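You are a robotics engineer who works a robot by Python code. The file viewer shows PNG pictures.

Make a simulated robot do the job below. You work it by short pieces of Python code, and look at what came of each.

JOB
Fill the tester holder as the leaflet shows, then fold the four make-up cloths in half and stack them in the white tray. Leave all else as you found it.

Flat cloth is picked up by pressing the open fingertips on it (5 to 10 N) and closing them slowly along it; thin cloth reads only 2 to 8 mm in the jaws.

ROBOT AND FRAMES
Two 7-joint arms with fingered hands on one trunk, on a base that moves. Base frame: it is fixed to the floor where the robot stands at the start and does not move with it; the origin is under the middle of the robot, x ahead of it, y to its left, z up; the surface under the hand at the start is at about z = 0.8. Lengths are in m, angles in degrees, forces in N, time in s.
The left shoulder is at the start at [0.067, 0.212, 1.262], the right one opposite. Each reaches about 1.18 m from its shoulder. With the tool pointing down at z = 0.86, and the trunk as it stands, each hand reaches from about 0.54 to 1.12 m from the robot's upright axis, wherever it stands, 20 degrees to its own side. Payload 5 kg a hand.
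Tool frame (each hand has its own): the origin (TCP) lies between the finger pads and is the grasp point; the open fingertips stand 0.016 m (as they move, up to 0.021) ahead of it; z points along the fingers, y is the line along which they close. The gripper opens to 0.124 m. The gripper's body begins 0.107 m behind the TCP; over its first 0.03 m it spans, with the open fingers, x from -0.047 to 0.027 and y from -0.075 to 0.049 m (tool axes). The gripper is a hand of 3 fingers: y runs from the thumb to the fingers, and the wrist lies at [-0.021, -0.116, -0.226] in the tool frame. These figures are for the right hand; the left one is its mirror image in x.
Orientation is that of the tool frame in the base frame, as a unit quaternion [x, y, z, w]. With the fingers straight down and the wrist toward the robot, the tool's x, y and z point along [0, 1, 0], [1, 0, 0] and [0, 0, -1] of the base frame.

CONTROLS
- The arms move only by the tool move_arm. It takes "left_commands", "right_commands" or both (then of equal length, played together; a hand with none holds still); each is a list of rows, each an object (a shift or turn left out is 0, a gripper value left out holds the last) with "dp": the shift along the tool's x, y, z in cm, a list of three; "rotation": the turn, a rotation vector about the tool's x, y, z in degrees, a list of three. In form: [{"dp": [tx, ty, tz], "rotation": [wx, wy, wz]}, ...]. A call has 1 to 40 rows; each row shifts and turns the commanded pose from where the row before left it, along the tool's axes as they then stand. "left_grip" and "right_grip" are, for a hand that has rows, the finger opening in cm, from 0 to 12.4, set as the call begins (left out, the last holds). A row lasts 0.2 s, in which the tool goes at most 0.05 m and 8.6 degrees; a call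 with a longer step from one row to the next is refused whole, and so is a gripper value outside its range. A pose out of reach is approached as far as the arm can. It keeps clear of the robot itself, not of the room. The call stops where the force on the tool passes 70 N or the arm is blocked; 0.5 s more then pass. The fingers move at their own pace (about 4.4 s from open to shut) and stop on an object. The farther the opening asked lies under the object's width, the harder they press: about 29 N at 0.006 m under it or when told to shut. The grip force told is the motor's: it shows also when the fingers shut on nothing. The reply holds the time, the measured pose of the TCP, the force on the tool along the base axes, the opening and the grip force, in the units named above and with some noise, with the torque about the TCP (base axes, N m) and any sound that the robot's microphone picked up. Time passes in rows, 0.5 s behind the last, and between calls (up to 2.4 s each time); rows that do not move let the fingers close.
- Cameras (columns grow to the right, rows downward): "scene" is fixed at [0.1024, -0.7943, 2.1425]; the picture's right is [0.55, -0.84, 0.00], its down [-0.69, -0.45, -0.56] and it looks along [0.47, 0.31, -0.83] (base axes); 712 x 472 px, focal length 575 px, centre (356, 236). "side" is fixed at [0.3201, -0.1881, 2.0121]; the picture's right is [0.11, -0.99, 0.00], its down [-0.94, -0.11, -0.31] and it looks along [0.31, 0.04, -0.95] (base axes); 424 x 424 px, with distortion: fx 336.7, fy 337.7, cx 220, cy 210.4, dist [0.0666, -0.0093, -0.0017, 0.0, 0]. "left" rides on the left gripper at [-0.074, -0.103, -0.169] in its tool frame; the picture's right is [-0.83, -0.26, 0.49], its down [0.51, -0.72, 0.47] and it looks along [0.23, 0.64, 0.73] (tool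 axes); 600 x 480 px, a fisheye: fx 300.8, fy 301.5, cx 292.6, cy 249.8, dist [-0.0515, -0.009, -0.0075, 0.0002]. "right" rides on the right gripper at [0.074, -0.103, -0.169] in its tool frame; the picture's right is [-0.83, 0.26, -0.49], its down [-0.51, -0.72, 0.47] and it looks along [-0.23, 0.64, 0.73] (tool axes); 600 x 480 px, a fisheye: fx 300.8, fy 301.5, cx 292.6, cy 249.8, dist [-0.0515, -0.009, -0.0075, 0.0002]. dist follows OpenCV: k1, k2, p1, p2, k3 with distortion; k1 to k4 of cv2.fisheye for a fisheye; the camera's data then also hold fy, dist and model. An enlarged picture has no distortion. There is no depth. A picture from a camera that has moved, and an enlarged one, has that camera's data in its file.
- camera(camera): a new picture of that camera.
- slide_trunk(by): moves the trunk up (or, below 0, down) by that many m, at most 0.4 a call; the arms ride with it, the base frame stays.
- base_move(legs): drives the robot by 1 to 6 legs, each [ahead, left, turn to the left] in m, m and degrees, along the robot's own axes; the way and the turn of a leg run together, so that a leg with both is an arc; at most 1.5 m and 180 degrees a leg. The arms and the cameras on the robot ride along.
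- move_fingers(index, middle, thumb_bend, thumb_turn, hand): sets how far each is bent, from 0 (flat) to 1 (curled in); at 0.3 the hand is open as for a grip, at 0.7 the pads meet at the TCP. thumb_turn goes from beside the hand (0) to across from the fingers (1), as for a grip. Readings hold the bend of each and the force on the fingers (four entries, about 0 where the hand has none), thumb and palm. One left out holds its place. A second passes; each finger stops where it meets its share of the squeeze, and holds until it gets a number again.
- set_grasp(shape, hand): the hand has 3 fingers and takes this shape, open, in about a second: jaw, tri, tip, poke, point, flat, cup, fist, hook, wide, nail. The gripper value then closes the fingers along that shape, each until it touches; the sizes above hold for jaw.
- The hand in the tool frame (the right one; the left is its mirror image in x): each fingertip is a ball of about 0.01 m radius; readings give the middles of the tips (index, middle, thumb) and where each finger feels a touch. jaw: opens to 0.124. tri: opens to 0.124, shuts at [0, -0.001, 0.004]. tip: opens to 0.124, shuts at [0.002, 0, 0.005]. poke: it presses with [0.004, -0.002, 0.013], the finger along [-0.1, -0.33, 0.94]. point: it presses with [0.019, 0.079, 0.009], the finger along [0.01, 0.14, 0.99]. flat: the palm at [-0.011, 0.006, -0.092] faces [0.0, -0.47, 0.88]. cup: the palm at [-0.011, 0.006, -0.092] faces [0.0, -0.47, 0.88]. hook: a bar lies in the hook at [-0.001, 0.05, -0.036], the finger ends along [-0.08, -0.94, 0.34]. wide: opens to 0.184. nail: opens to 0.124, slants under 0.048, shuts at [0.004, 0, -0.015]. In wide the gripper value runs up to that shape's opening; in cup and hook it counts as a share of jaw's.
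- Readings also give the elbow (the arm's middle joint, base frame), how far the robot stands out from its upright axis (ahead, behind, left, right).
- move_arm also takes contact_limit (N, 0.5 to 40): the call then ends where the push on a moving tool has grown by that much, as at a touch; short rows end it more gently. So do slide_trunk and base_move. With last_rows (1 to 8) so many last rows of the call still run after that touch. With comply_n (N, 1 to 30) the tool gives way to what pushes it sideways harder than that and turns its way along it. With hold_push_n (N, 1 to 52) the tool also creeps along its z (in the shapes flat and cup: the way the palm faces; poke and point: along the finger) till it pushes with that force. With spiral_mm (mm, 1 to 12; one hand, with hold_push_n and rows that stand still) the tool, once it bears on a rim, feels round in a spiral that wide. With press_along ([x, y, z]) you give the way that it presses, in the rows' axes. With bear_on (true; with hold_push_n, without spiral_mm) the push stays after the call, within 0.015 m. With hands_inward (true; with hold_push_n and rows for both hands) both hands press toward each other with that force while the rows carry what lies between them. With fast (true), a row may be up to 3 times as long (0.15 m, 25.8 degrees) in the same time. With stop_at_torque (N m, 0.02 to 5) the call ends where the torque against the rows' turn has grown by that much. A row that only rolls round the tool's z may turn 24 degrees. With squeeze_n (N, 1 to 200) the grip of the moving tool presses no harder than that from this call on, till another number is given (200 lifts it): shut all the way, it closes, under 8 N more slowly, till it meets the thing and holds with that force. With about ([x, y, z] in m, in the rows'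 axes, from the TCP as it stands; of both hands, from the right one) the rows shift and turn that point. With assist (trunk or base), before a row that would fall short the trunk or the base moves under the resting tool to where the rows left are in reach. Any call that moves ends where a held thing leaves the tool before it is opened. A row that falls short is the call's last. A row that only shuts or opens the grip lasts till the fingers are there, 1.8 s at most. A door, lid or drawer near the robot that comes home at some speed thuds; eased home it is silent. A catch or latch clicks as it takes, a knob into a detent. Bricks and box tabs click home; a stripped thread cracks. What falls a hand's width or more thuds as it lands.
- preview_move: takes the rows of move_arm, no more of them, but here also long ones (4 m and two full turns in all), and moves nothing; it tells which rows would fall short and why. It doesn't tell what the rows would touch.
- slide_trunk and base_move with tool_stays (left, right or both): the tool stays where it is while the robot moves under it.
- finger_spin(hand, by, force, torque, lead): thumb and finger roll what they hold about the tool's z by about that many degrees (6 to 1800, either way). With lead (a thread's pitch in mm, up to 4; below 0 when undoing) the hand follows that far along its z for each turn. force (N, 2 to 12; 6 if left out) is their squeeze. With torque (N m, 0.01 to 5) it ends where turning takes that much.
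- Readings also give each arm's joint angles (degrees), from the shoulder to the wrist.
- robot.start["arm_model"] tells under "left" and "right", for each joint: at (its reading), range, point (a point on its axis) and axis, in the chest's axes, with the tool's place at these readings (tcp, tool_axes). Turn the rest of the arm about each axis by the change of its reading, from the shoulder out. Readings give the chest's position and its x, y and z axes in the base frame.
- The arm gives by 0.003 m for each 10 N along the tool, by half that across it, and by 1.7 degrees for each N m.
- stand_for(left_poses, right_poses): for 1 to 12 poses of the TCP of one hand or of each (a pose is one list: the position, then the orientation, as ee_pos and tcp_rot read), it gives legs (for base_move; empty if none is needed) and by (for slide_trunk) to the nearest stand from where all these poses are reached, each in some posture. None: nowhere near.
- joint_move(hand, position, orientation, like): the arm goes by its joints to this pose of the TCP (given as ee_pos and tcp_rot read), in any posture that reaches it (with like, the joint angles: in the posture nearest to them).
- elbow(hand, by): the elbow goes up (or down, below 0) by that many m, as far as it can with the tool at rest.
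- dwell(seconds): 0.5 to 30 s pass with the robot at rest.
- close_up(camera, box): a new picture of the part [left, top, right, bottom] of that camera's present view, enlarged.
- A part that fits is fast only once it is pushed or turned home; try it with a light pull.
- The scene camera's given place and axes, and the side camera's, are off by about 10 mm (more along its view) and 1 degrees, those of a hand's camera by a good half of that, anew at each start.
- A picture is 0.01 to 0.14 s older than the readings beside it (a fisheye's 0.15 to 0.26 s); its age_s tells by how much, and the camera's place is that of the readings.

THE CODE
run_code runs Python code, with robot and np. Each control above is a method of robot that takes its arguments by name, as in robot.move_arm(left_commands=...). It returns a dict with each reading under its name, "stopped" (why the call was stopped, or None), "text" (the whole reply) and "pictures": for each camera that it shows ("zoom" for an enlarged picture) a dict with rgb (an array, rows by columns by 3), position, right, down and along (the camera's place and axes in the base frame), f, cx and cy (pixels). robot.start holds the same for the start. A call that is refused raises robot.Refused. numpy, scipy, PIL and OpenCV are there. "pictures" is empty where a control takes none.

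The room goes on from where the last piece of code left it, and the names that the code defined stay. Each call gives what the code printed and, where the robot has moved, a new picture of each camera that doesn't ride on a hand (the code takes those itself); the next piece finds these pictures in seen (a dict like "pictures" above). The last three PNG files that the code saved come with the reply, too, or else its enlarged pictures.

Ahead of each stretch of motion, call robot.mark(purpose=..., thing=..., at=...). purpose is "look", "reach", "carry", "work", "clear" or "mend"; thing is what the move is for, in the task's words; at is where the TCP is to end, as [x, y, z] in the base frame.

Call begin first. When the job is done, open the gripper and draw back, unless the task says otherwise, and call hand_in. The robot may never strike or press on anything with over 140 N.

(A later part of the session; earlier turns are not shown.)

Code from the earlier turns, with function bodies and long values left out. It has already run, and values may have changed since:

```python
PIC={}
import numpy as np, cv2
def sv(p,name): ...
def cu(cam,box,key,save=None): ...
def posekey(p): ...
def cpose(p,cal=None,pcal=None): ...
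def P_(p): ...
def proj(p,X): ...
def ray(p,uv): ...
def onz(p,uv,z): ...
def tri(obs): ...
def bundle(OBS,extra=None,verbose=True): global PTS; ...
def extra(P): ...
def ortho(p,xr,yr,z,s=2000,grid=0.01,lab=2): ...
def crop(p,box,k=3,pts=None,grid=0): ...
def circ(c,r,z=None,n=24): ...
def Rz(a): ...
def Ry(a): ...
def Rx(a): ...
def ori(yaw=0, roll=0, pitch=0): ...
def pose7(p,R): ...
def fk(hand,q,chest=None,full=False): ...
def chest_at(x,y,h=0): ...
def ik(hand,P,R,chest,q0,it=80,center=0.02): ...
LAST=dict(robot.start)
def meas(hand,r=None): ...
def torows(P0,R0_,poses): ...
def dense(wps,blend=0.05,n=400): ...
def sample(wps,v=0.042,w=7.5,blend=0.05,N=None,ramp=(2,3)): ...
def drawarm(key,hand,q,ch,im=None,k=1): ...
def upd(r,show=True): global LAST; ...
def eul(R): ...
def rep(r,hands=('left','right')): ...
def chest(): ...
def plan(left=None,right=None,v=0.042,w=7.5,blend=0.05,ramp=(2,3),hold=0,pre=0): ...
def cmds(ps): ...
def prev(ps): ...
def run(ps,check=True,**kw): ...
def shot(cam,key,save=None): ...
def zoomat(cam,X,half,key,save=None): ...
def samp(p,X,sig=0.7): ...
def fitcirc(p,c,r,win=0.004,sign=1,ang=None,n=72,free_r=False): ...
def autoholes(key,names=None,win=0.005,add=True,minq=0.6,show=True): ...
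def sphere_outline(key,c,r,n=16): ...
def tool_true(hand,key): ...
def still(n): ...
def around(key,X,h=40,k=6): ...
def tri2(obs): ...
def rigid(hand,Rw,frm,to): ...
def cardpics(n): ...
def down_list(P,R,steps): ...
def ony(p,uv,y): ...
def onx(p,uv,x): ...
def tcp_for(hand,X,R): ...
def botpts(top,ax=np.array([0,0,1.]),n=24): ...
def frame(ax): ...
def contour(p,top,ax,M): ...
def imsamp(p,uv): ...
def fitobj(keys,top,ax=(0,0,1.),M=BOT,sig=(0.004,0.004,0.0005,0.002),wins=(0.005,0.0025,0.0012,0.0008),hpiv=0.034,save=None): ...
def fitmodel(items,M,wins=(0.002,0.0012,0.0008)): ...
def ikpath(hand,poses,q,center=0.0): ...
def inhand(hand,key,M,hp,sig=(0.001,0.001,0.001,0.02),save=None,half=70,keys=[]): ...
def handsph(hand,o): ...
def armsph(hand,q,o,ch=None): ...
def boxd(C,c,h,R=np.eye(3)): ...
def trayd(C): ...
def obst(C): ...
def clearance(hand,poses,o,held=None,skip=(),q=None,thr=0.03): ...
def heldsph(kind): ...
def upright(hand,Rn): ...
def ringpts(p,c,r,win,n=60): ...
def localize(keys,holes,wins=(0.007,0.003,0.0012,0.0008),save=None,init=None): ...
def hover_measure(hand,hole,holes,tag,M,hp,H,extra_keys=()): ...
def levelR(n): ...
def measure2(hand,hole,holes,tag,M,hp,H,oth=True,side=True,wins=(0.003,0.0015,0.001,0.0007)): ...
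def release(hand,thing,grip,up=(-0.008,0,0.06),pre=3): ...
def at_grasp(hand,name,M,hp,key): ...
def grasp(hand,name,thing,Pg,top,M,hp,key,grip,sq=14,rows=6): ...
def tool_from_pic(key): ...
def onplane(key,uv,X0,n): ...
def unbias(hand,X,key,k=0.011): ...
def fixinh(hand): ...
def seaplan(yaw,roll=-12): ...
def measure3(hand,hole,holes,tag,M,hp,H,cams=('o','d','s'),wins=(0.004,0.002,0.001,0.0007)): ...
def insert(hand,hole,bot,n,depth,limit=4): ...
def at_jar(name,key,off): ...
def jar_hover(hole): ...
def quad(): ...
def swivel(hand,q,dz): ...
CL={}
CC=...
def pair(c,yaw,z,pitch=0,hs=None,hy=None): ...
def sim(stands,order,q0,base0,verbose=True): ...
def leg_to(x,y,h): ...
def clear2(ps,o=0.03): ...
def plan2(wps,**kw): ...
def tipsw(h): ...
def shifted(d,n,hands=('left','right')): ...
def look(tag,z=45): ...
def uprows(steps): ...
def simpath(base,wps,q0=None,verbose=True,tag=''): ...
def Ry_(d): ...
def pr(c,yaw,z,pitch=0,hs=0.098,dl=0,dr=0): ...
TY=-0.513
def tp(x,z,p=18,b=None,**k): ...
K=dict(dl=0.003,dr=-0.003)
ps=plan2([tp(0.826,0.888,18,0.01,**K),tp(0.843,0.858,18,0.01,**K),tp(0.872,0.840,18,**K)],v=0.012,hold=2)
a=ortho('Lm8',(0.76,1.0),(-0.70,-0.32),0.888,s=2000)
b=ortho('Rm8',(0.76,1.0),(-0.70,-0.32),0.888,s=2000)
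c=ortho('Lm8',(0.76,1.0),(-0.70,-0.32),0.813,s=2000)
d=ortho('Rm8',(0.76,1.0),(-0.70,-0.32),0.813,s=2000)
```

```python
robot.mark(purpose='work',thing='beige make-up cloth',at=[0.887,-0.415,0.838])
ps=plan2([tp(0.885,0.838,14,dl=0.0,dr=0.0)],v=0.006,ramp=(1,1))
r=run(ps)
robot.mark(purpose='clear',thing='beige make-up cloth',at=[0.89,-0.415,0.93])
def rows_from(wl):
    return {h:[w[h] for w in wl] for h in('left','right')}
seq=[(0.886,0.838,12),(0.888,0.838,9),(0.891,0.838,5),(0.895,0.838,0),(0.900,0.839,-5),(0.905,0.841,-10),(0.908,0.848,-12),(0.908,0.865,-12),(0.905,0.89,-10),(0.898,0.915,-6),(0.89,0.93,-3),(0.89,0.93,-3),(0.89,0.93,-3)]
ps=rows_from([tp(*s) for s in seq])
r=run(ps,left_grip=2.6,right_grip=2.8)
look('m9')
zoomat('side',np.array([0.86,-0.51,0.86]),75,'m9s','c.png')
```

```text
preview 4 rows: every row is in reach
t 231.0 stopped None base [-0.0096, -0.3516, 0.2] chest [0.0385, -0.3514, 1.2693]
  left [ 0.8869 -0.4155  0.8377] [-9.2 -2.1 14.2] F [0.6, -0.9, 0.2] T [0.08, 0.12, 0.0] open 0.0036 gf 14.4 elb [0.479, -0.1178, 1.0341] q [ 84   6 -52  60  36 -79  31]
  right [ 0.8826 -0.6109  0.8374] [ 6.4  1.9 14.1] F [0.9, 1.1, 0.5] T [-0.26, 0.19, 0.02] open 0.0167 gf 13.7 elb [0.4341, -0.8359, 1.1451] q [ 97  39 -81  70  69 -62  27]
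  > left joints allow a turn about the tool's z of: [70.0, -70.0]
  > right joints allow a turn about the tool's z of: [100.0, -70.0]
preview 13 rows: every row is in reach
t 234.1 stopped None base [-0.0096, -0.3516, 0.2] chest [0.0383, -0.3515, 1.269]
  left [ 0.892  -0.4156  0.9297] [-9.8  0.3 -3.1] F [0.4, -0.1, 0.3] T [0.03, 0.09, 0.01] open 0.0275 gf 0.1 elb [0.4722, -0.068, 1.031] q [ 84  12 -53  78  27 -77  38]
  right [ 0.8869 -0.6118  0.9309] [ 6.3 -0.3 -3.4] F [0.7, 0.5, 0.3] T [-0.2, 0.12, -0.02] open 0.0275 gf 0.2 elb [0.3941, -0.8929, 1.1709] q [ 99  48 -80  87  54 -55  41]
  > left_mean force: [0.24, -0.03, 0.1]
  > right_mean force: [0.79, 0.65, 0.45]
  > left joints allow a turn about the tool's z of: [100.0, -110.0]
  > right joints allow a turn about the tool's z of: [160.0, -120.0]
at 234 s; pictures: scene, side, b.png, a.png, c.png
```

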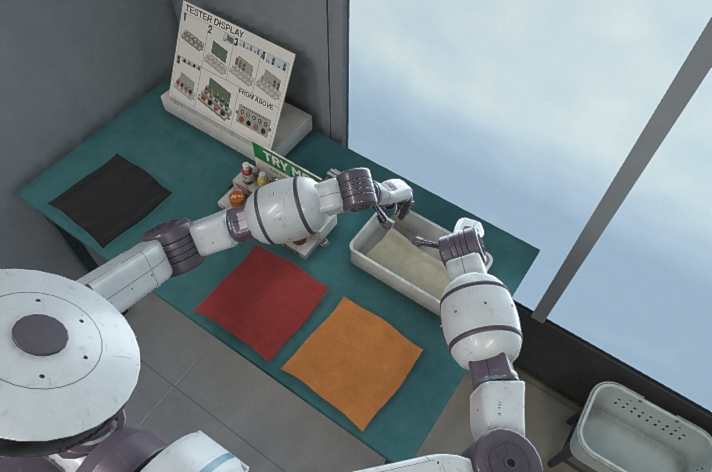

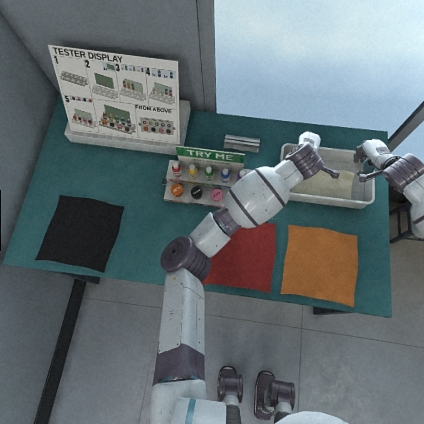

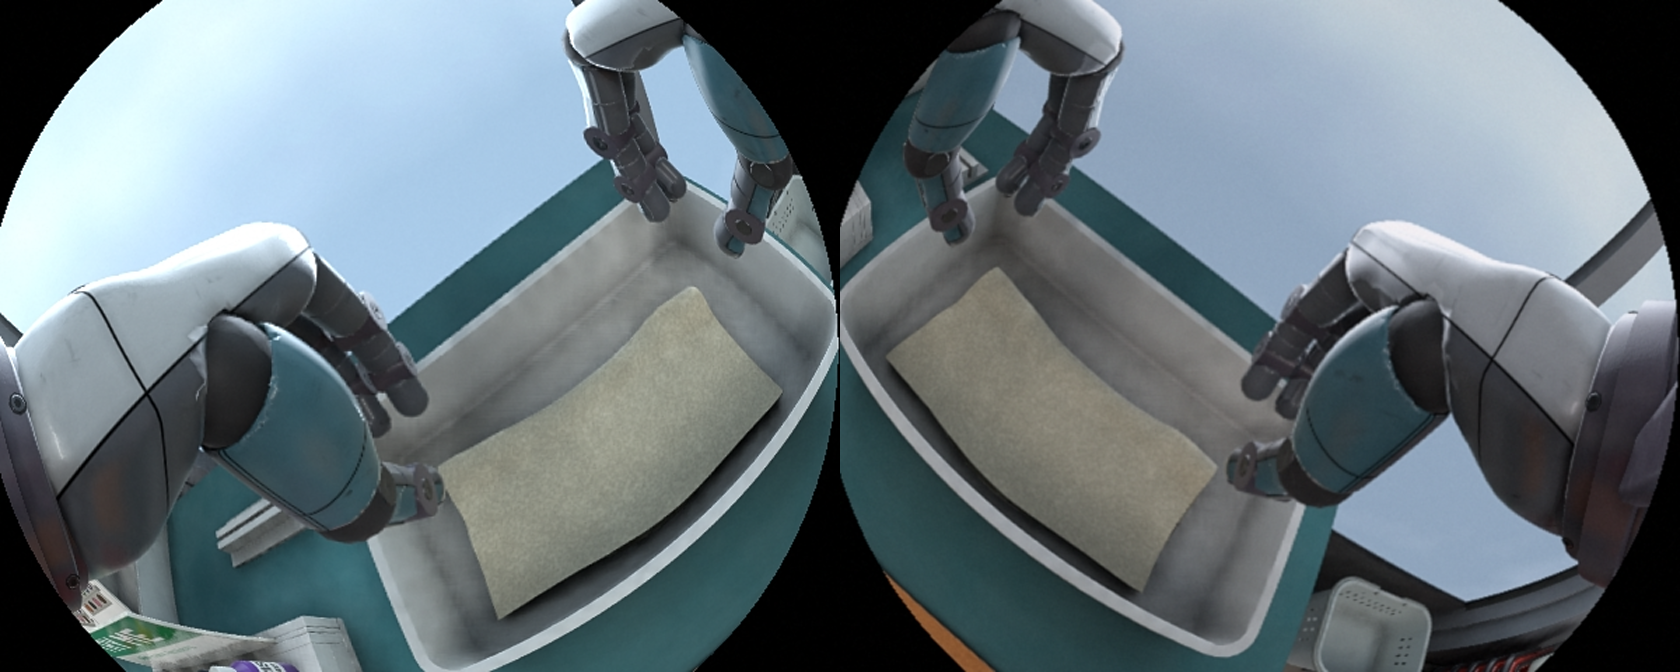

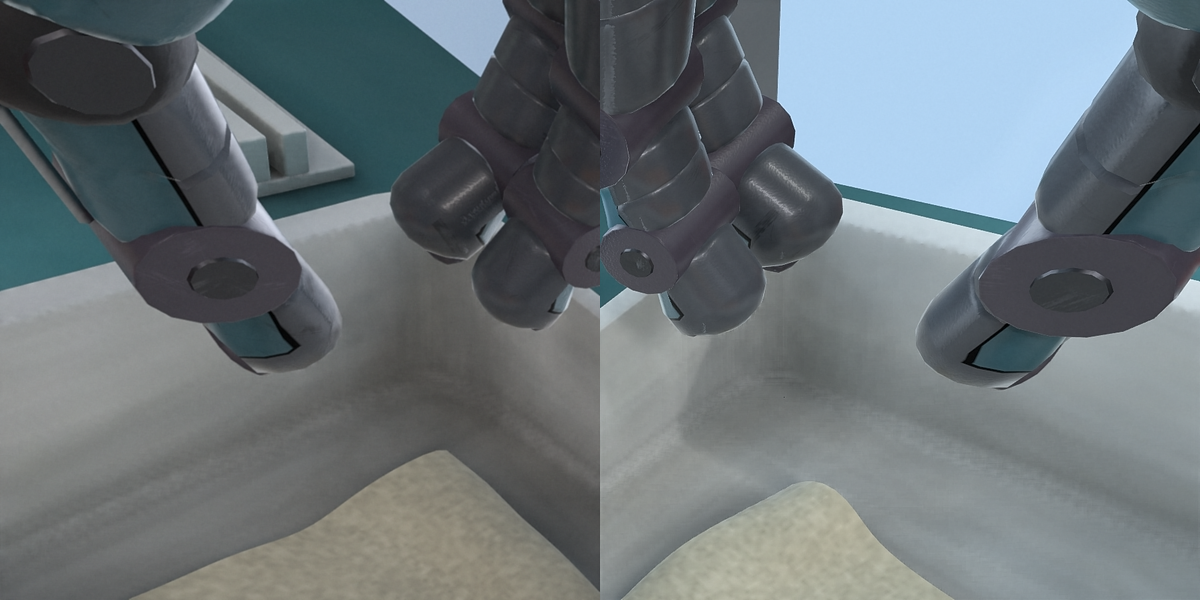

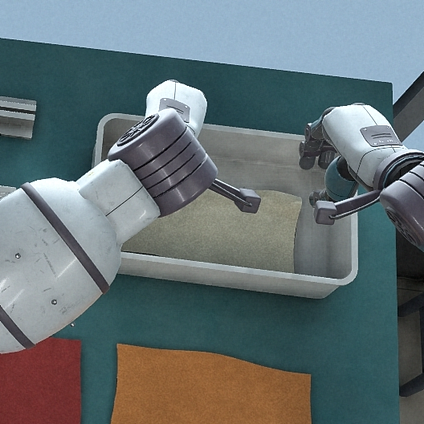

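```python
for nm,l,rr in(('NL',(499,619),(46,356)),('NR',(783,392),(302,592)),('FL',(437,467),(158,267)),('FR',(696,287),(377,466))):
    print(nm,tri([('Lm9',(l[0]/1.4,l[1]/1.4)),('Rm9',(rr[0]/1.4,rr[1]/1.4))]))
c=ortho('Lm9',(0.76,0.98),(-0.68,-0.34),0.82,s=2200)
d=ortho('Rm9',(0.76,0.98),(-0.68,-0.34),0.82,s=2200)
sv(np.hstack([c,d]),'a.png')
zoomat('left',np.array([0.80,-0.6,0.82]),55,'m9a'); zoomat('right',np.array([0.81,-0.42,0.82]),55,'m9b')
zoomat('left',np.array([0.81,-0.42,0.82]),65,'m9c'); zoomat('right',np.array([0.80,-0.6,0.82]),65,'m9d')
sv(np.vstack([np.hstack([PIC['m9b']['rgb'],PIC['m9a']['rgb']]),np.hstack([PIC['m9c']['rgb'],PIC['m9d']['rgb']])]),'b.png')
```

```text
NL [ 0.8079 -0.3849  0.8307]
NR [ 0.7941 -0.6207  0.8309]
FL [ 0.9308 -0.3974  0.83  ]
FR [ 0.8924 -0.6221  0.8539]
at 234 s; pictures: a.png, b.png
```

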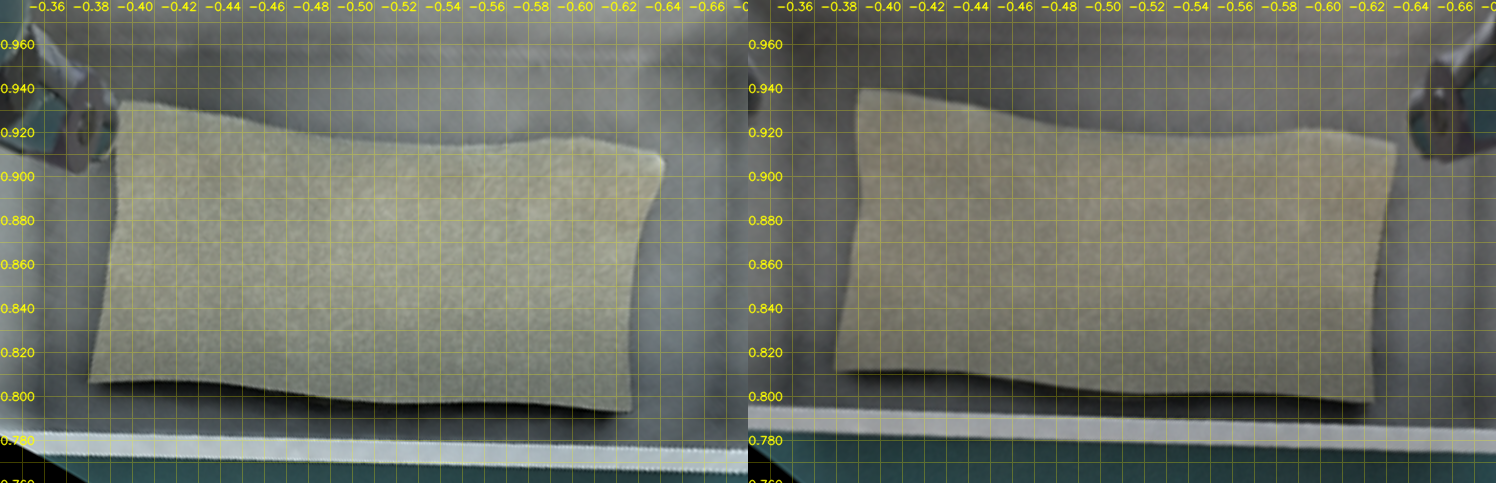

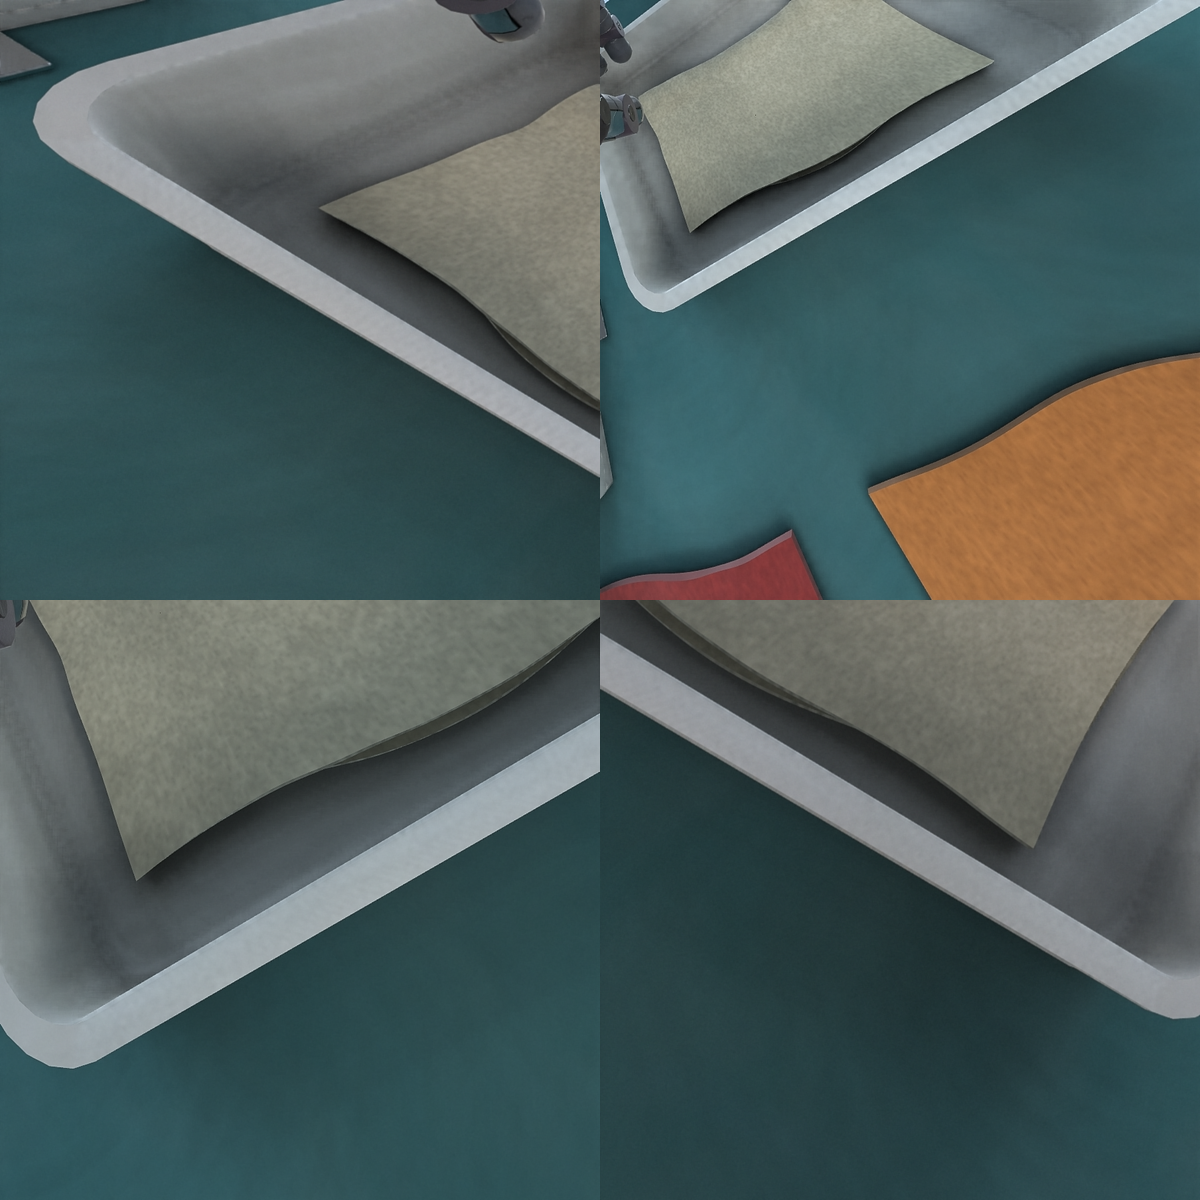

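```python
print('FR',tri([('Lm9',(696/1.4,287/1.4)),('Rm9',(377/1.4,466/1.4)),('m9s',(301,198))]))
def rel_at(w,bto,bfrom=None):
    # pose w (world, when base is at bto) expressed as it is while the base is still at bfrom
    bf=LAST['robot x, y, heading'] if bfrom is None else bfrom
    M=Rz(bf[2]-bto[2]); o={}
    for h in('left','right'):
        P,R=w[h][:2]; o[h]=(M@(P-np.array([bto[0],bto[1],0]))+np.array([bf[0],bf[1],0]),M@R)
    return o
c,yaw=CC['black']
b0=LAST['robot x, y, heading']
for st in[(0.02,-0.16,30),(0.02,-0.16,35),(0.0,-0.14,33),(0.0,-0.2,35),(0.03,-0.12,30),(-0.02,-0.1,28)]:
    w=rel_at(pr(c,yaw,1.0),st); print(np.round(w['left'][0],3),np.round(w['right'][0],3))
    q=simpath(b0,[pr([0.84,-0.5],-3,1.0),w],tag=' retract')
    q=simpath(st,[pr(c,yaw,0.82)],q,tag=' down'); q=simpath(st,[pr(c,yaw,1.0)],q,tag=' up')
```

```text
FR [ 0.8927 -0.6212  0.8549]
[ 0.779 -0.104  1.   ] [ 0.67  -0.267  1.   ]
 retract [-0.0096, -0.3516, 0.2] {'wall': 0.37, 'arms': 0.027, 'err': 0.0, 'lim': 3.511, 'env': 0.161} L [ 76  45 -37  97  70 -77  -8] [0.35 0.19 1.06] R [ 103   18  -82  108   45 -111  106] [ 0.52 -0.67  1.17]
 down (0.02, -0.16, 30) {'wall': 0.06, 'arms': 0.038, 'err': 0.0, 'lim': 4.274, 'env': 0.123} L [ 65  43 -40  91  64 -63 -15] [0.03 0.45 1.  ] R [  93   18  -91  102   33 -100  110] [ 0.61 -0.19  1.08]
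 up (0.02, -0.16, 30) {'wall': 0.06, 'arms': 0.038, 'err': 0.0, 'lim': 3.502, 'env': 0.128} L [ 76  45 -37  97  70 -77  -8] [0.06 0.48 1.06] R [ 103   18  -82  108   45 -111  106] [ 0.64 -0.18  1.17]
[ 0.798 -0.174  1.   ] [ 0.675 -0.326  1.   ]
 retract [-0.0096, -0.3516, 0.2] {'wall': 0.414, 'arms': 0.021, 'err': 0.0, 'lim': 2.318, 'env': 0.16} L [ 80  39 -40  94  68 -78 -10] [0.39 0.14 1.06] R [ 103   24  -81  111   45 -113  108] [ 0.5  -0.72  1.17]
 down (0.02, -0.16, 35) {'wall': 0.064, 'arms': 0.038, 'err': 0.0, 'lim': 3.095, 'env': 0.116} L [ 68  37 -43  87  63 -64 -17] [0.04 0.44 0.99] R [  92   23  -90  105   33 -101  111] [ 0.63 -0.18  1.09]
 up (0.02, -0.16, 35) {'wall': 0.063, 'arms': 0.038, 'err': 0.0, 'lim': 2.306, 'env': 0.121} L [ 80  39 -40  94  68 -78 -10] [0.06 0.47 1.06] R [ 103   24  -81  111   45 -113  108] [ 0.65 -0.17  1.17]
[ 0.797 -0.174  1.   ] [ 0.679 -0.33   1.   ]
 retract [-0.0096, -0.3516, 0.2] {'wall': 0.413, 'arms': 0.023, 'err': 0.0, 'lim': 4.11, 'env': 0.16} L [ 79  39 -40  94  67 -78  -7] [0.38 0.14 1.06] R [ 103   24  -81  111   45 -111  106] [ 0.5  -0.73  1.17]
 down (0.0, -0.14, 33) {'wall': 0.058, 'arms': 0.038, 'err': 0.0, 'lim': 4.882, 'env': 0.115} L [ 68  37 -43  88  62 -64 -14] [0.03 0.46 0.99] R [  93   24  -90  105   33 -100  109] [ 0.61 -0.19  1.09]
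 up (0.0, -0.14, 33) {'wall': 0.058, 'arms': 0.038, 'err': 0.0, 'lim': 4.1, 'env': 0.12} L [ 79  39 -40  94  67 -78  -7] [0.06 0.49 1.06] R [ 103   24  -81  111   45 -111  106] [ 0.63 -0.18  1.17]
[ 0.837 -0.153  1.   ] [ 0.714 -0.305  1.   ]
 retract [-0.0096, -0.3516, 0.2] {'wall': 0.426, 'arms': 0.024, 'err': 0.0, 'lim': 5.104, 'env': 0.161} L [ 82  37 -40  86  70 -77 -15] [0.4  0.13 1.07] R [ 104   20  -81  104   45 -110  105] [ 0.51 -0.69  1.17]
 down (0.0, -0.2, 35) {'wall': 0.071, 'arms': 0.038, 'err': 0.0, 'lim': 5.863, 'env': 0.125} L [ 71  35 -43  79  66 -64 -23] [0.04 0.4  1.  ] R [ 93  20 -90  98  34 -99 109] [ 0.6  -0.19  1.09]
 up (0.0, -0.2, 35) {'wall': 0.071, 'arms': 0.038, 'err': 0.0, 'lim': 5.097, 'env': 0.13} L [ 82  37 -40  86  69 -78 -15] [0.06 0.43 1.07] R [ 104   20  -81  104   45 -110  105] [ 0.62 -0.18  1.17]
[ 0.751 -0.134  1.   ] [ 0.641 -0.296  1.   ]
 retract [-0.0096, -0.3516, 0.2] {'wall': 0.369, 'arms': 0.026, 'err': 0.0, 'lim': 2.0, 'env': 0.161} L [ 75  46 -37 103  68 -78  -3] [0.34 0.19 1.06] R [ 103   21  -82  115   46 -113  108] [ 0.51 -0.7   1.17]
 down (0.03, -0.12, 30) {'wall': 0.037, 'arms': 0.038, 'err': 0.0, 'lim': 2.768, 'env': 0.117} L [ 63  44 -41  97  61 -63 -10] [0.03 0.49 0.99] R [  93   22  -92  108   32 -102  111] [ 0.63 -0.18  1.08]
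 up (0.03, -0.12, 30) {'wall': 0.035, 'arms': 0.038, 'err': 0.0, 'lim': 2.0, 'env': 0.122} L [ 75  46 -37 103  68 -78  -3] [0.06 0.52 1.06] R [ 103   22  -82  115   46 -113  108] [ 0.65 -0.17  1.17]
[ 0.778 -0.149  1.   ] [ 0.674 -0.315  1.   ]
 retract [-0.0096, -0.3516, 0.2] {'wall': 0.389, 'arms': 0.027, 'err': 0.0, 'lim': 6.393, 'env': 0.16} L [ 77  42 -39  99  65 -78  -2] [0.36 0.17 1.06] R [ 103   24  -81  112   45 -109  103] [ 0.5  -0.72  1.17]
 down (-0.02, -0.1, 28) {'wall': 0.026, 'arms': 0.038, 'err': 0.0, 'lim': 7.154, 'env': 0.115} L [ 65  41 -42  93  59 -63  -8] [0.03 0.5  0.99] R [ 93  24 -91 106  32 -97 106] [ 0.58 -0.2   1.09]
 up (-0.02, -0.1, 28) {'wall': 0.025, 'arms': 0.038, 'err': 0.0, 'lim': 6.383, 'env': 0.12} L [ 77  42 -39  99  65 -78  -2] [0.07 0.53 1.06] R [ 103   24  -81  112   45 -109  103] [ 0.61 -0.19  1.17]
at 234 s; pictures: none, as the robot has not moved
```

```python
X=np.array([0.885,-0.615,0.84])
zoomat('left',X,40,'n1'); zoomat('right',X,45,'n2'); zoomat('side',X,22,'n3'); zoomat('scene',X,35,'n4')
from PIL import Image
def rs(k,s=(600,600)): return np.array(Image.fromarray(PIC[k]['rgb']).resize(s))
sv(np.vstack([np.hstack([rs('n1'),rs('n2')]),np.hstack([rs('n3'),rs('n4')])]),'a.png')
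```

```text
at 234 s; pictures: a.png
```

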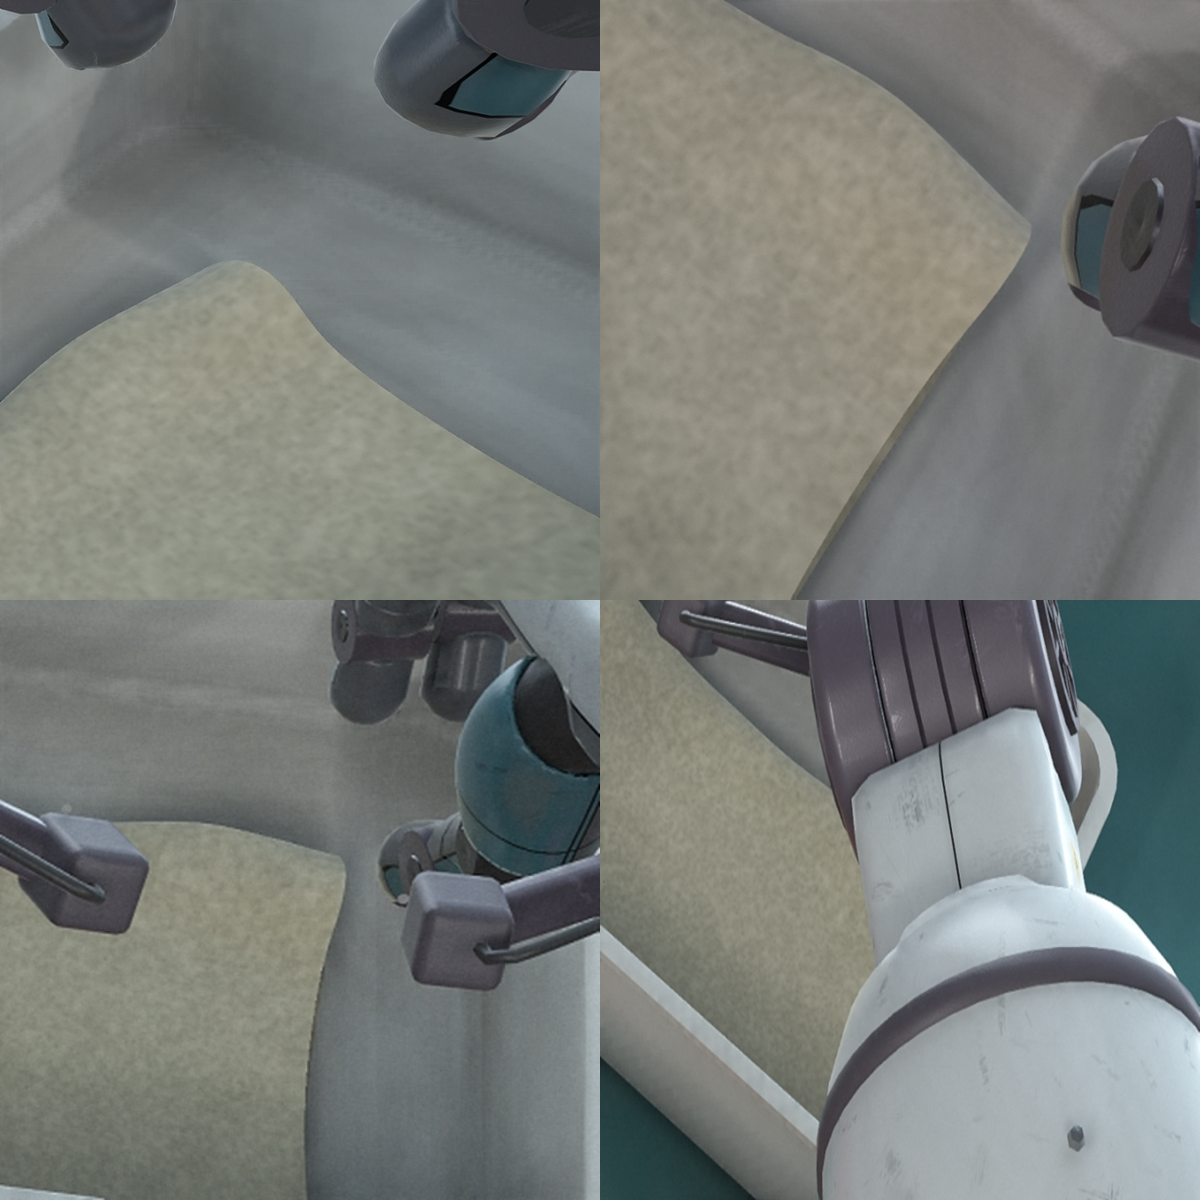

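```python
c,yaw=CC['black']
robot.mark(purpose='reach',thing='black make-up cloth',at=[0.582,0.447,0.83])
w1=pr([0.85,-0.49],-4,0.995,-3); w1['b']=0.05
ps=plan2([w1,pr([0.70,-0.30],-27,1.0,-5)],v=0.042)
clear2(ps,0.04)
r=run(ps,left_grip=8.5,right_grip=8.5)
ST=(-0.01,-0.19,33)
q=simpath(ST,[pr(c,yaw,0.90),pr(c,yaw,0.82)],tag=' down'); q=simpath(ST,[pr(c,yaw,0.99)],q,tag=' up')
```

```text
{'wall': 0.393, 'arms': 0.029, 'err': 0.0, 'lim': 8.559} {} L [ 74  42 -41 109  56 -75  13] R [ 102   34  -81  122   39 -106   97]
preview 11 rows: every row is in reach
t 236.7 stopped None base [-0.0096, -0.3516, 0.2] chest [0.0384, -0.3514, 1.2688]
  left [ 0.7444 -0.213   1.0005] [-34.7   1.1  -5.3] F [0.4, 0.2, 0.4] T [0.0, 0.1, -0.02] open 0.0826 gf 0.0 elb [0.3539, 0.1639, 1.0391] q [ 74  42 -41 110  56 -75  13]
  right [ 0.6556 -0.3874  0.9998] [-18.9  -0.9  -4.7] F [1.4, 0.7, 0.6] T [-0.26, 0.24, -0.09] open 0.0865 gf 0.1 elb [0.465, -0.7979, 1.1659] q [ 102   34  -81  122   39 -106   96]
  > left joints allow a turn about the tool's z of: [190.0, -140.0]
  > right joints allow a turn about the tool's z of: [70.0, -260.0]
 down (-0.01, -0.19, 33) {'wall': 0.071, 'arms': 0.036, 'err': 0.0, 'lim': 8.51, 'env': 0.134} L [ 72  38 -45  81  67 -62 -20] [0.04 0.42 1.01] R [ 91  19 -87  97  31 -99 105] [ 0.58 -0.2   1.08]
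 up (-0.01, -0.19, 33) {'wall': 0.071, 'arms': 0.038, 'err': 0.0, 'lim': 5.117, 'env': 0.138} L [ 82  40 -42  87  70 -75 -14] [0.06 0.45 1.07] R [ 101   19  -79  103   42 -110  102] [ 0.61 -0.19  1.15]
at 237 s; pictures: scene, side
```

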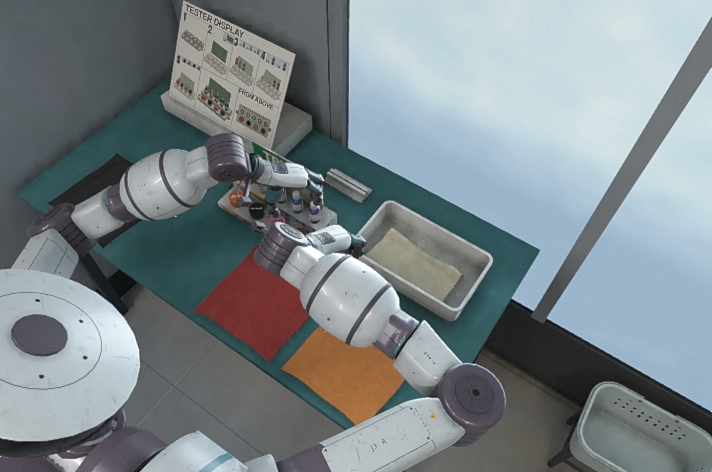

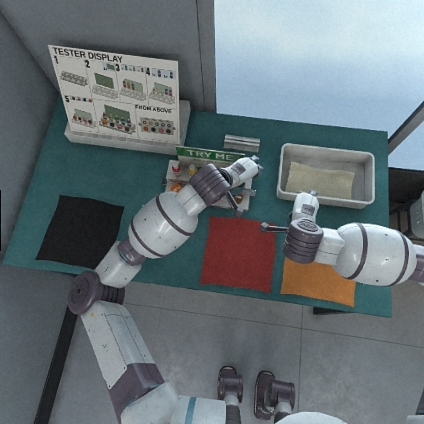

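```python
zoomat('scene',np.array([0.86,-0.53,0.83]),62,'n5','c.png')
robot.mark(purpose='reach',thing='black make-up cloth',at=[0.582,0.447,0.83])
upd(robot.base_move(legs=[leg_to(*ST)]))
shot('left','Lk0'); shot('right','Rk0')
a=ortho('Lk0',(0.43,0.73),(0.19,0.51),0.809,s=2200)
b=ortho('Rk0',(0.43,0.73),(0.19,0.51),0.809,s=2200)
def gam(im,g=0.55): return (255*(np.asarray(im)/255.)**g).astype(np.uint8)
sv(gam(np.hstack([a,b])),'a.png'); print(np.round(CL['black'],4))
```

```text
t 238.8 stopped None base [-0.0087, -0.1939, 33.1] chest [0.0328, -0.1683, 1.2686]
  left [0.5484 0.3333 1.0012] [-1.6  1.2 -5.2] F [0.3, -0.4, 0.4] T [0.06, 0.08, 0.04] open 0.0826 gf 0.0 elb [0.0151, 0.4381, 1.038] q [ 75  42 -41 110  56 -75  13]
  right [0.569  0.1389 1.0003] [14.3 -0.8 -4.8] F [0.7, 0.9, 0.7] T [-0.29, 0.06, -0.07] open 0.0865 gf 0.0 elb [0.6319, -0.3071, 1.1661] q [ 102   34  -81  122   39 -107   97]
Traceback (most recent call last):
  File "code126", line 8, in <module>
    sv(gam(np.hstack([a,b])),'a.png'); print(np.round(CL['black'],4))
                                             ~~~~~~~~^^^^^^^^^^^^^^^
TypeError: unsupported operand type(s) for *: 'dict' and 'float'
at 239 s; pictures: scene, side, c.png, a.png
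```

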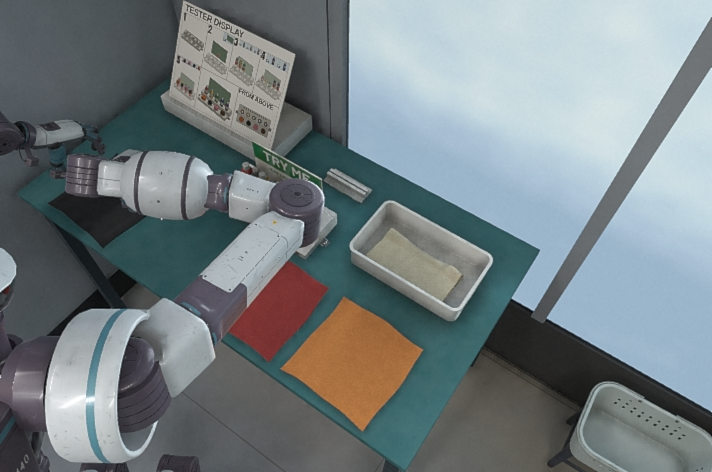

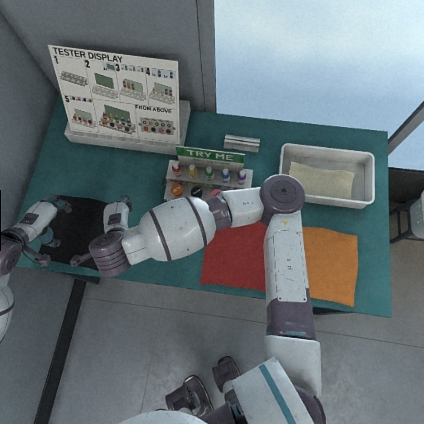

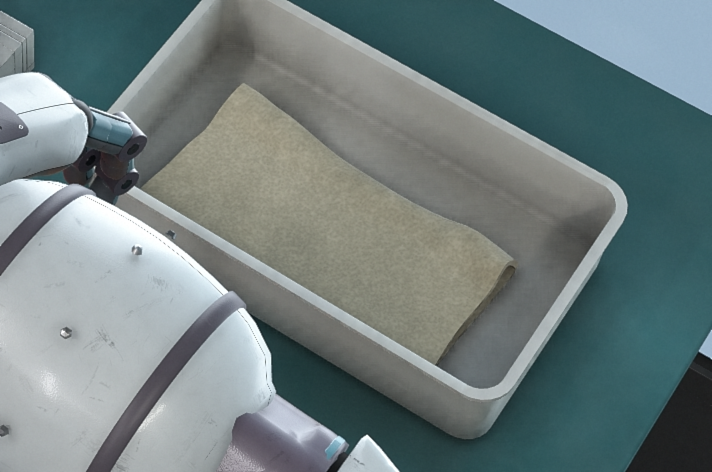

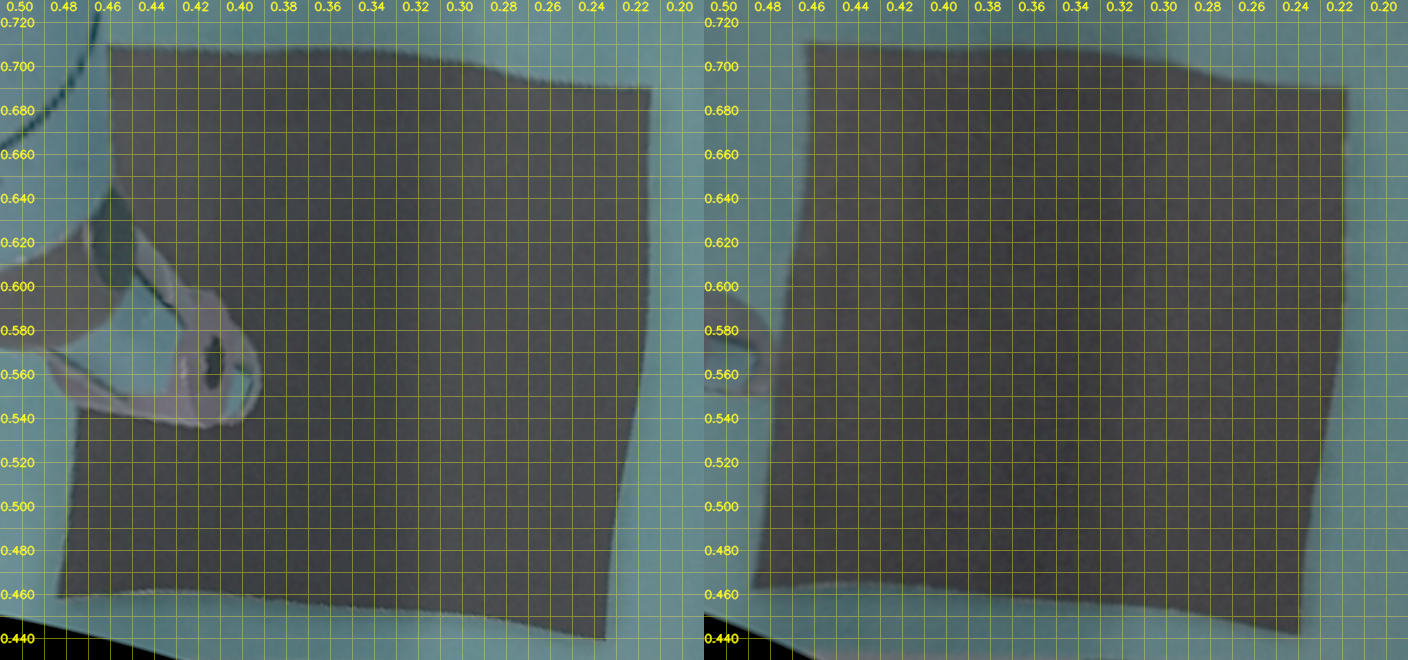

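```python
c,yaw=(0.577,0.345),-5.2
robot.mark(purpose='reach',thing='black make-up cloth',at=[0.586,0.443,0.82])
w1=pr(c,yaw,0.875); w1['b']=0.04
ps=plan2([w1,pr(c,yaw,0.8235)],v=0.035,ramp=(2,4))
clear2(ps,0.04)
r=run(ps)
def pinch(n=18,push=6,sq=14):
    r1=robot.move_arm(left_commands=still(3),right_commands=still(3),hold_push_n=push); upd(r1)
    print(LAST['left_fingertips'],LAST['right_fingertips'])
    r2=robot.move_arm(left_commands=still(n),right_commands=still(n),hold_push_n=push,left_grip=0,right_grip=0,squeeze_n=sq); upd(r2)
    print(LAST['left_fingertips'],LAST['right_fingertips'])
def lookg(tag,g=0.6,z=45):
    shot('left','L'+tag); shot('right','R'+tag)
    sv(gam(np.hstack([crop(k+tag,[0,0,600,480],1.4) for k in'LR']),g),'b.png')
    zoomat('left',meas('right')[0]-[0,0,0.0],z,'L%sz'%tag); zoomat('right',meas('left')[0]-[0,0,0.0],z,'R%sz'%tag)
    sv(gam(np.hstack([PIC['R%sz'%tag]['rgb'],PIC['L%sz'%tag]['rgb']]),g),'a.png')
robot.mark(purpose='work',thing='black make-up cloth',at=[0.586,0.443,0.819])
if LAST['stopped'] is None:
    pinch()
lookg('k1')
```

```text
{'wall': 0.073, 'arms': 0.035, 'err': 0.0, 'lim': 8.505} {('l', 'table'): (0.002, 'hand', 9), ('r', 'table'): (0.002, 'hand', 9)} L [ 73  37 -45  80  68 -63 -22] R [  92   19  -87   97   32 -100  106]
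preview 10 rows: every row is in reach
t 241.8 stopped None base [-0.0102, -0.1941, 33.5] chest [0.0316, -0.1655, 1.268]
  left [0.5849 0.4442 0.8223] [-13.2  -0.1   0.1] F [0.5, 0.3, 0.3] T [-0.04, 0.09, -0.02] open 0.0826 gf 0.0 elb [0.0432, 0.4129, 1.0071] q [ 72  37 -44  80  67 -64 -22]
  right [0.5675 0.2489 0.8232] [ 2.8 -0.2  0. ] F [0.5, 1.5, 0.7] T [-0.39, 0.02, -0.1] open 0.0865 gf 0.0 elb [0.585, -0.1988, 1.0738] q [  92   19  -87   98   32 -100  106]
  > left joints allow a turn about the tool's z of: [140.0, -60.0]
  > right joints allow a turn about the tool's z of: [70.0, -260.0]
t 242.9 stopped None base [-0.0102, -0.1941, 33.5] chest [0.031, -0.1658, 1.2683]
  left [0.5848 0.4446 0.8193] [-13.2   0.   -0.2] F [-0.8, 1.5, 4.8] T [-0.07, -0.16, 0.01] open 0.0859 gf 0.0 elb [0.0421, 0.413, 1.005] q [ 72  37 -44  80  67 -63 -22]
  right [0.5671 0.2486 0.8191] [ 2.8 -0.2 -0.1] F [1.0, 1.6, 3.6] T [-0.4, -0.03, -0.1] open 0.0865 gf 0.1 elb [0.584, -0.199, 1.072] q [  91   19  -87   97   32 -100  106]
  > left_mean force: [0.07, 0.93, 2.6]
  > right_mean force: [0.76, 1.61, 2.11]
  > left joints allow a turn about the tool's z of: [140.0, -60.0]
  > right joints allow a turn about the tool's z of: [70.0, -260.0]
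[[-0.0082, 0.0506, 0.0055], [0.0156, 0.052, 0.0059], [-0.0001, -0.053, 0.0041]] [[0.0082, 0.0522, 0.0053], [-0.0162, 0.0523, 0.0041], [-0.0007, -0.0538, 0.0042]]
t 251.0 stopped None base [-0.0102, -0.1941, 33.5] chest [0.0312, -0.1663, 1.2682]
  left [0.5867 0.4433 0.8187] [-13.2  -0.1  -0.3] F [3.2, -0.9, 7.6] T [-0.18, -0.07, 0.0] open 0.017 gf 14.1 elb [0.044, 0.4122, 1.004] q [ 72  36 -44  80  67 -63 -22]
  right [0.568  0.2488 0.8196] [ 2.8 -0.  -0.2] F [3.0, 3.5, 5.9] T [-0.34, 0.0, -0.11] open 0.0136 gf 14.0 elb [0.583, -0.1999, 1.07] q [  91   19  -87   97   31 -100  106]
  > left_mean force: [3.31, -1.25, 5.76]
  > right_mean force: [2.3, 2.86, 6.39]
  > left joints allow a turn about the tool's z of: [140.0, -60.0]
  > right joints allow a turn about the tool's z of: [70.0, -260.0]
[[-0.0092, 0.0158, 0.0055], [0.0151, 0.023, 0.0029], [-0.0021, -0.0065, 0.0011]] [[0.0077, 0.0107, 0.0052], [-0.0152, 0.0195, 0.0046], [0.0012, -0.0128, 0.0024]]
at 251 s; pictures: scene, side, b.png, a.png
```

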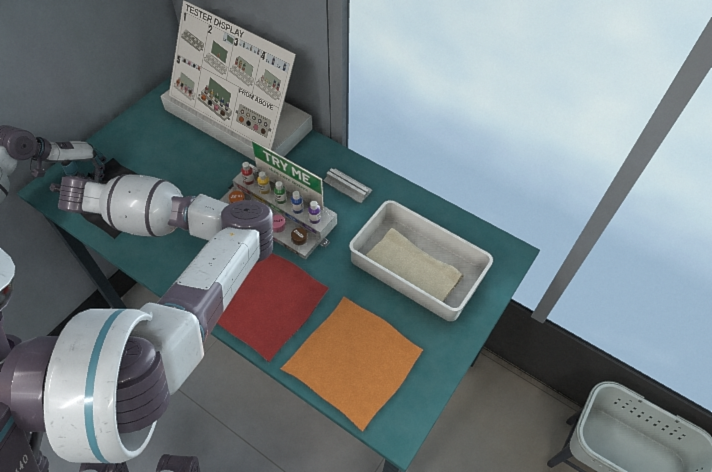

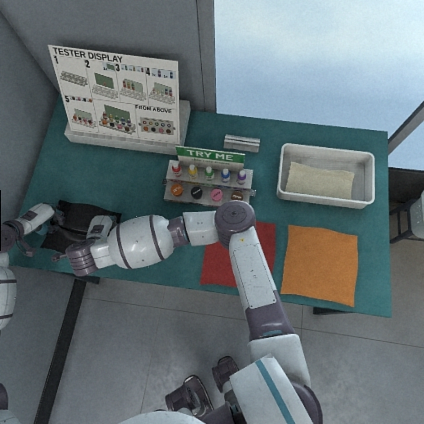

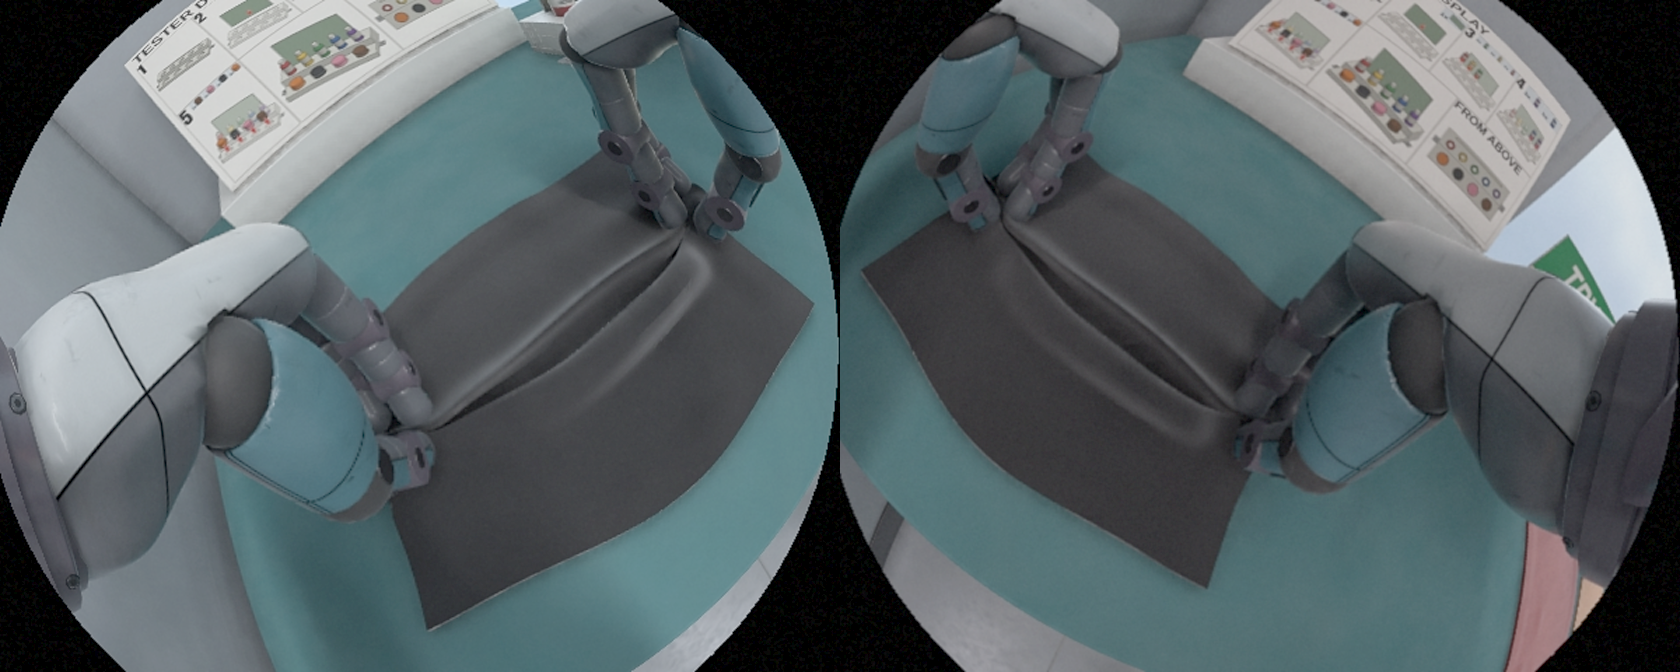

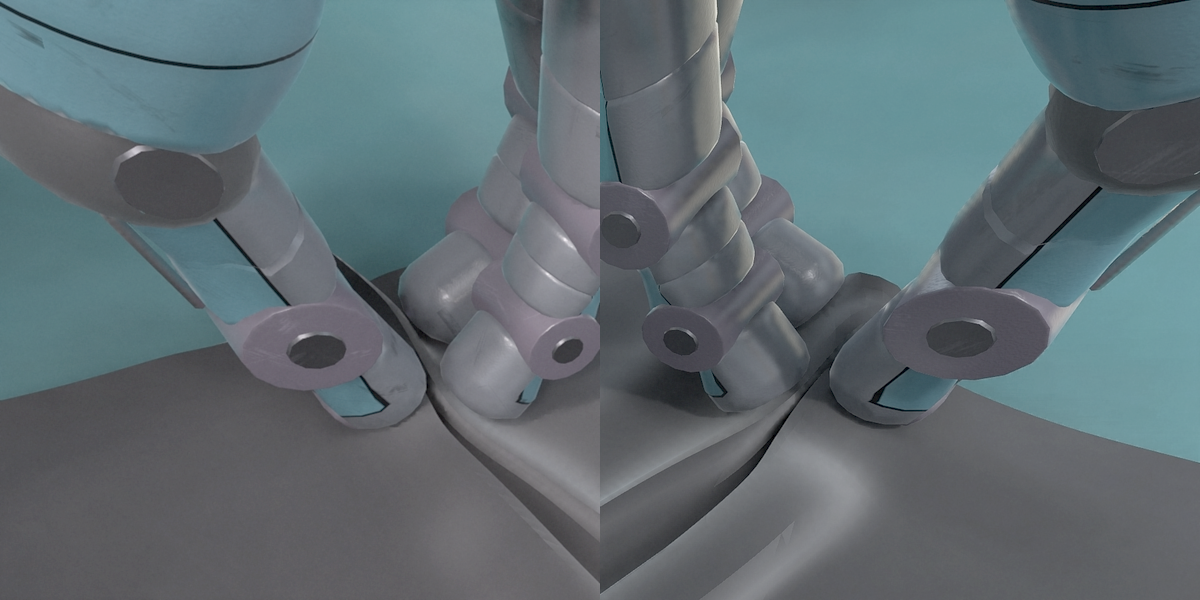

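```python
a=ortho('Lk1',(0.45,0.71),(0.20,0.50),0.812,s=2400)
b=ortho('Rk1',(0.45,0.71),(0.20,0.50),0.812,s=2400)
sv(gam(np.hstack([a,b])),'a.png')
zoomat('left',np.array([0.57,0.262,0.815]),30,'n1'); zoomat('right',np.array([0.585,0.43,0.815]),30,'n2')
zoomat('left',np.array([0.58,0.35,0.815]),90,'n3'); zoomat('right',np.array([0.575,0.32,0.815]),90,'n4')
def stretch(im):
    x=np.asarray(im).astype(float); lo,hi=np.percentile(x,1),np.percentile(x,97); return (255*np.clip((x-lo)/(hi-lo),0,1)**0.6).astype(np.uint8)
sv(np.vstack([np.hstack([stretch(rs('n2')),stretch(rs('n1'))]),np.hstack([stretch(rs('n3')),stretch(rs('n4'))])]),'b.png')
```

```text
at 251 s; pictures: a.png, b.png
```

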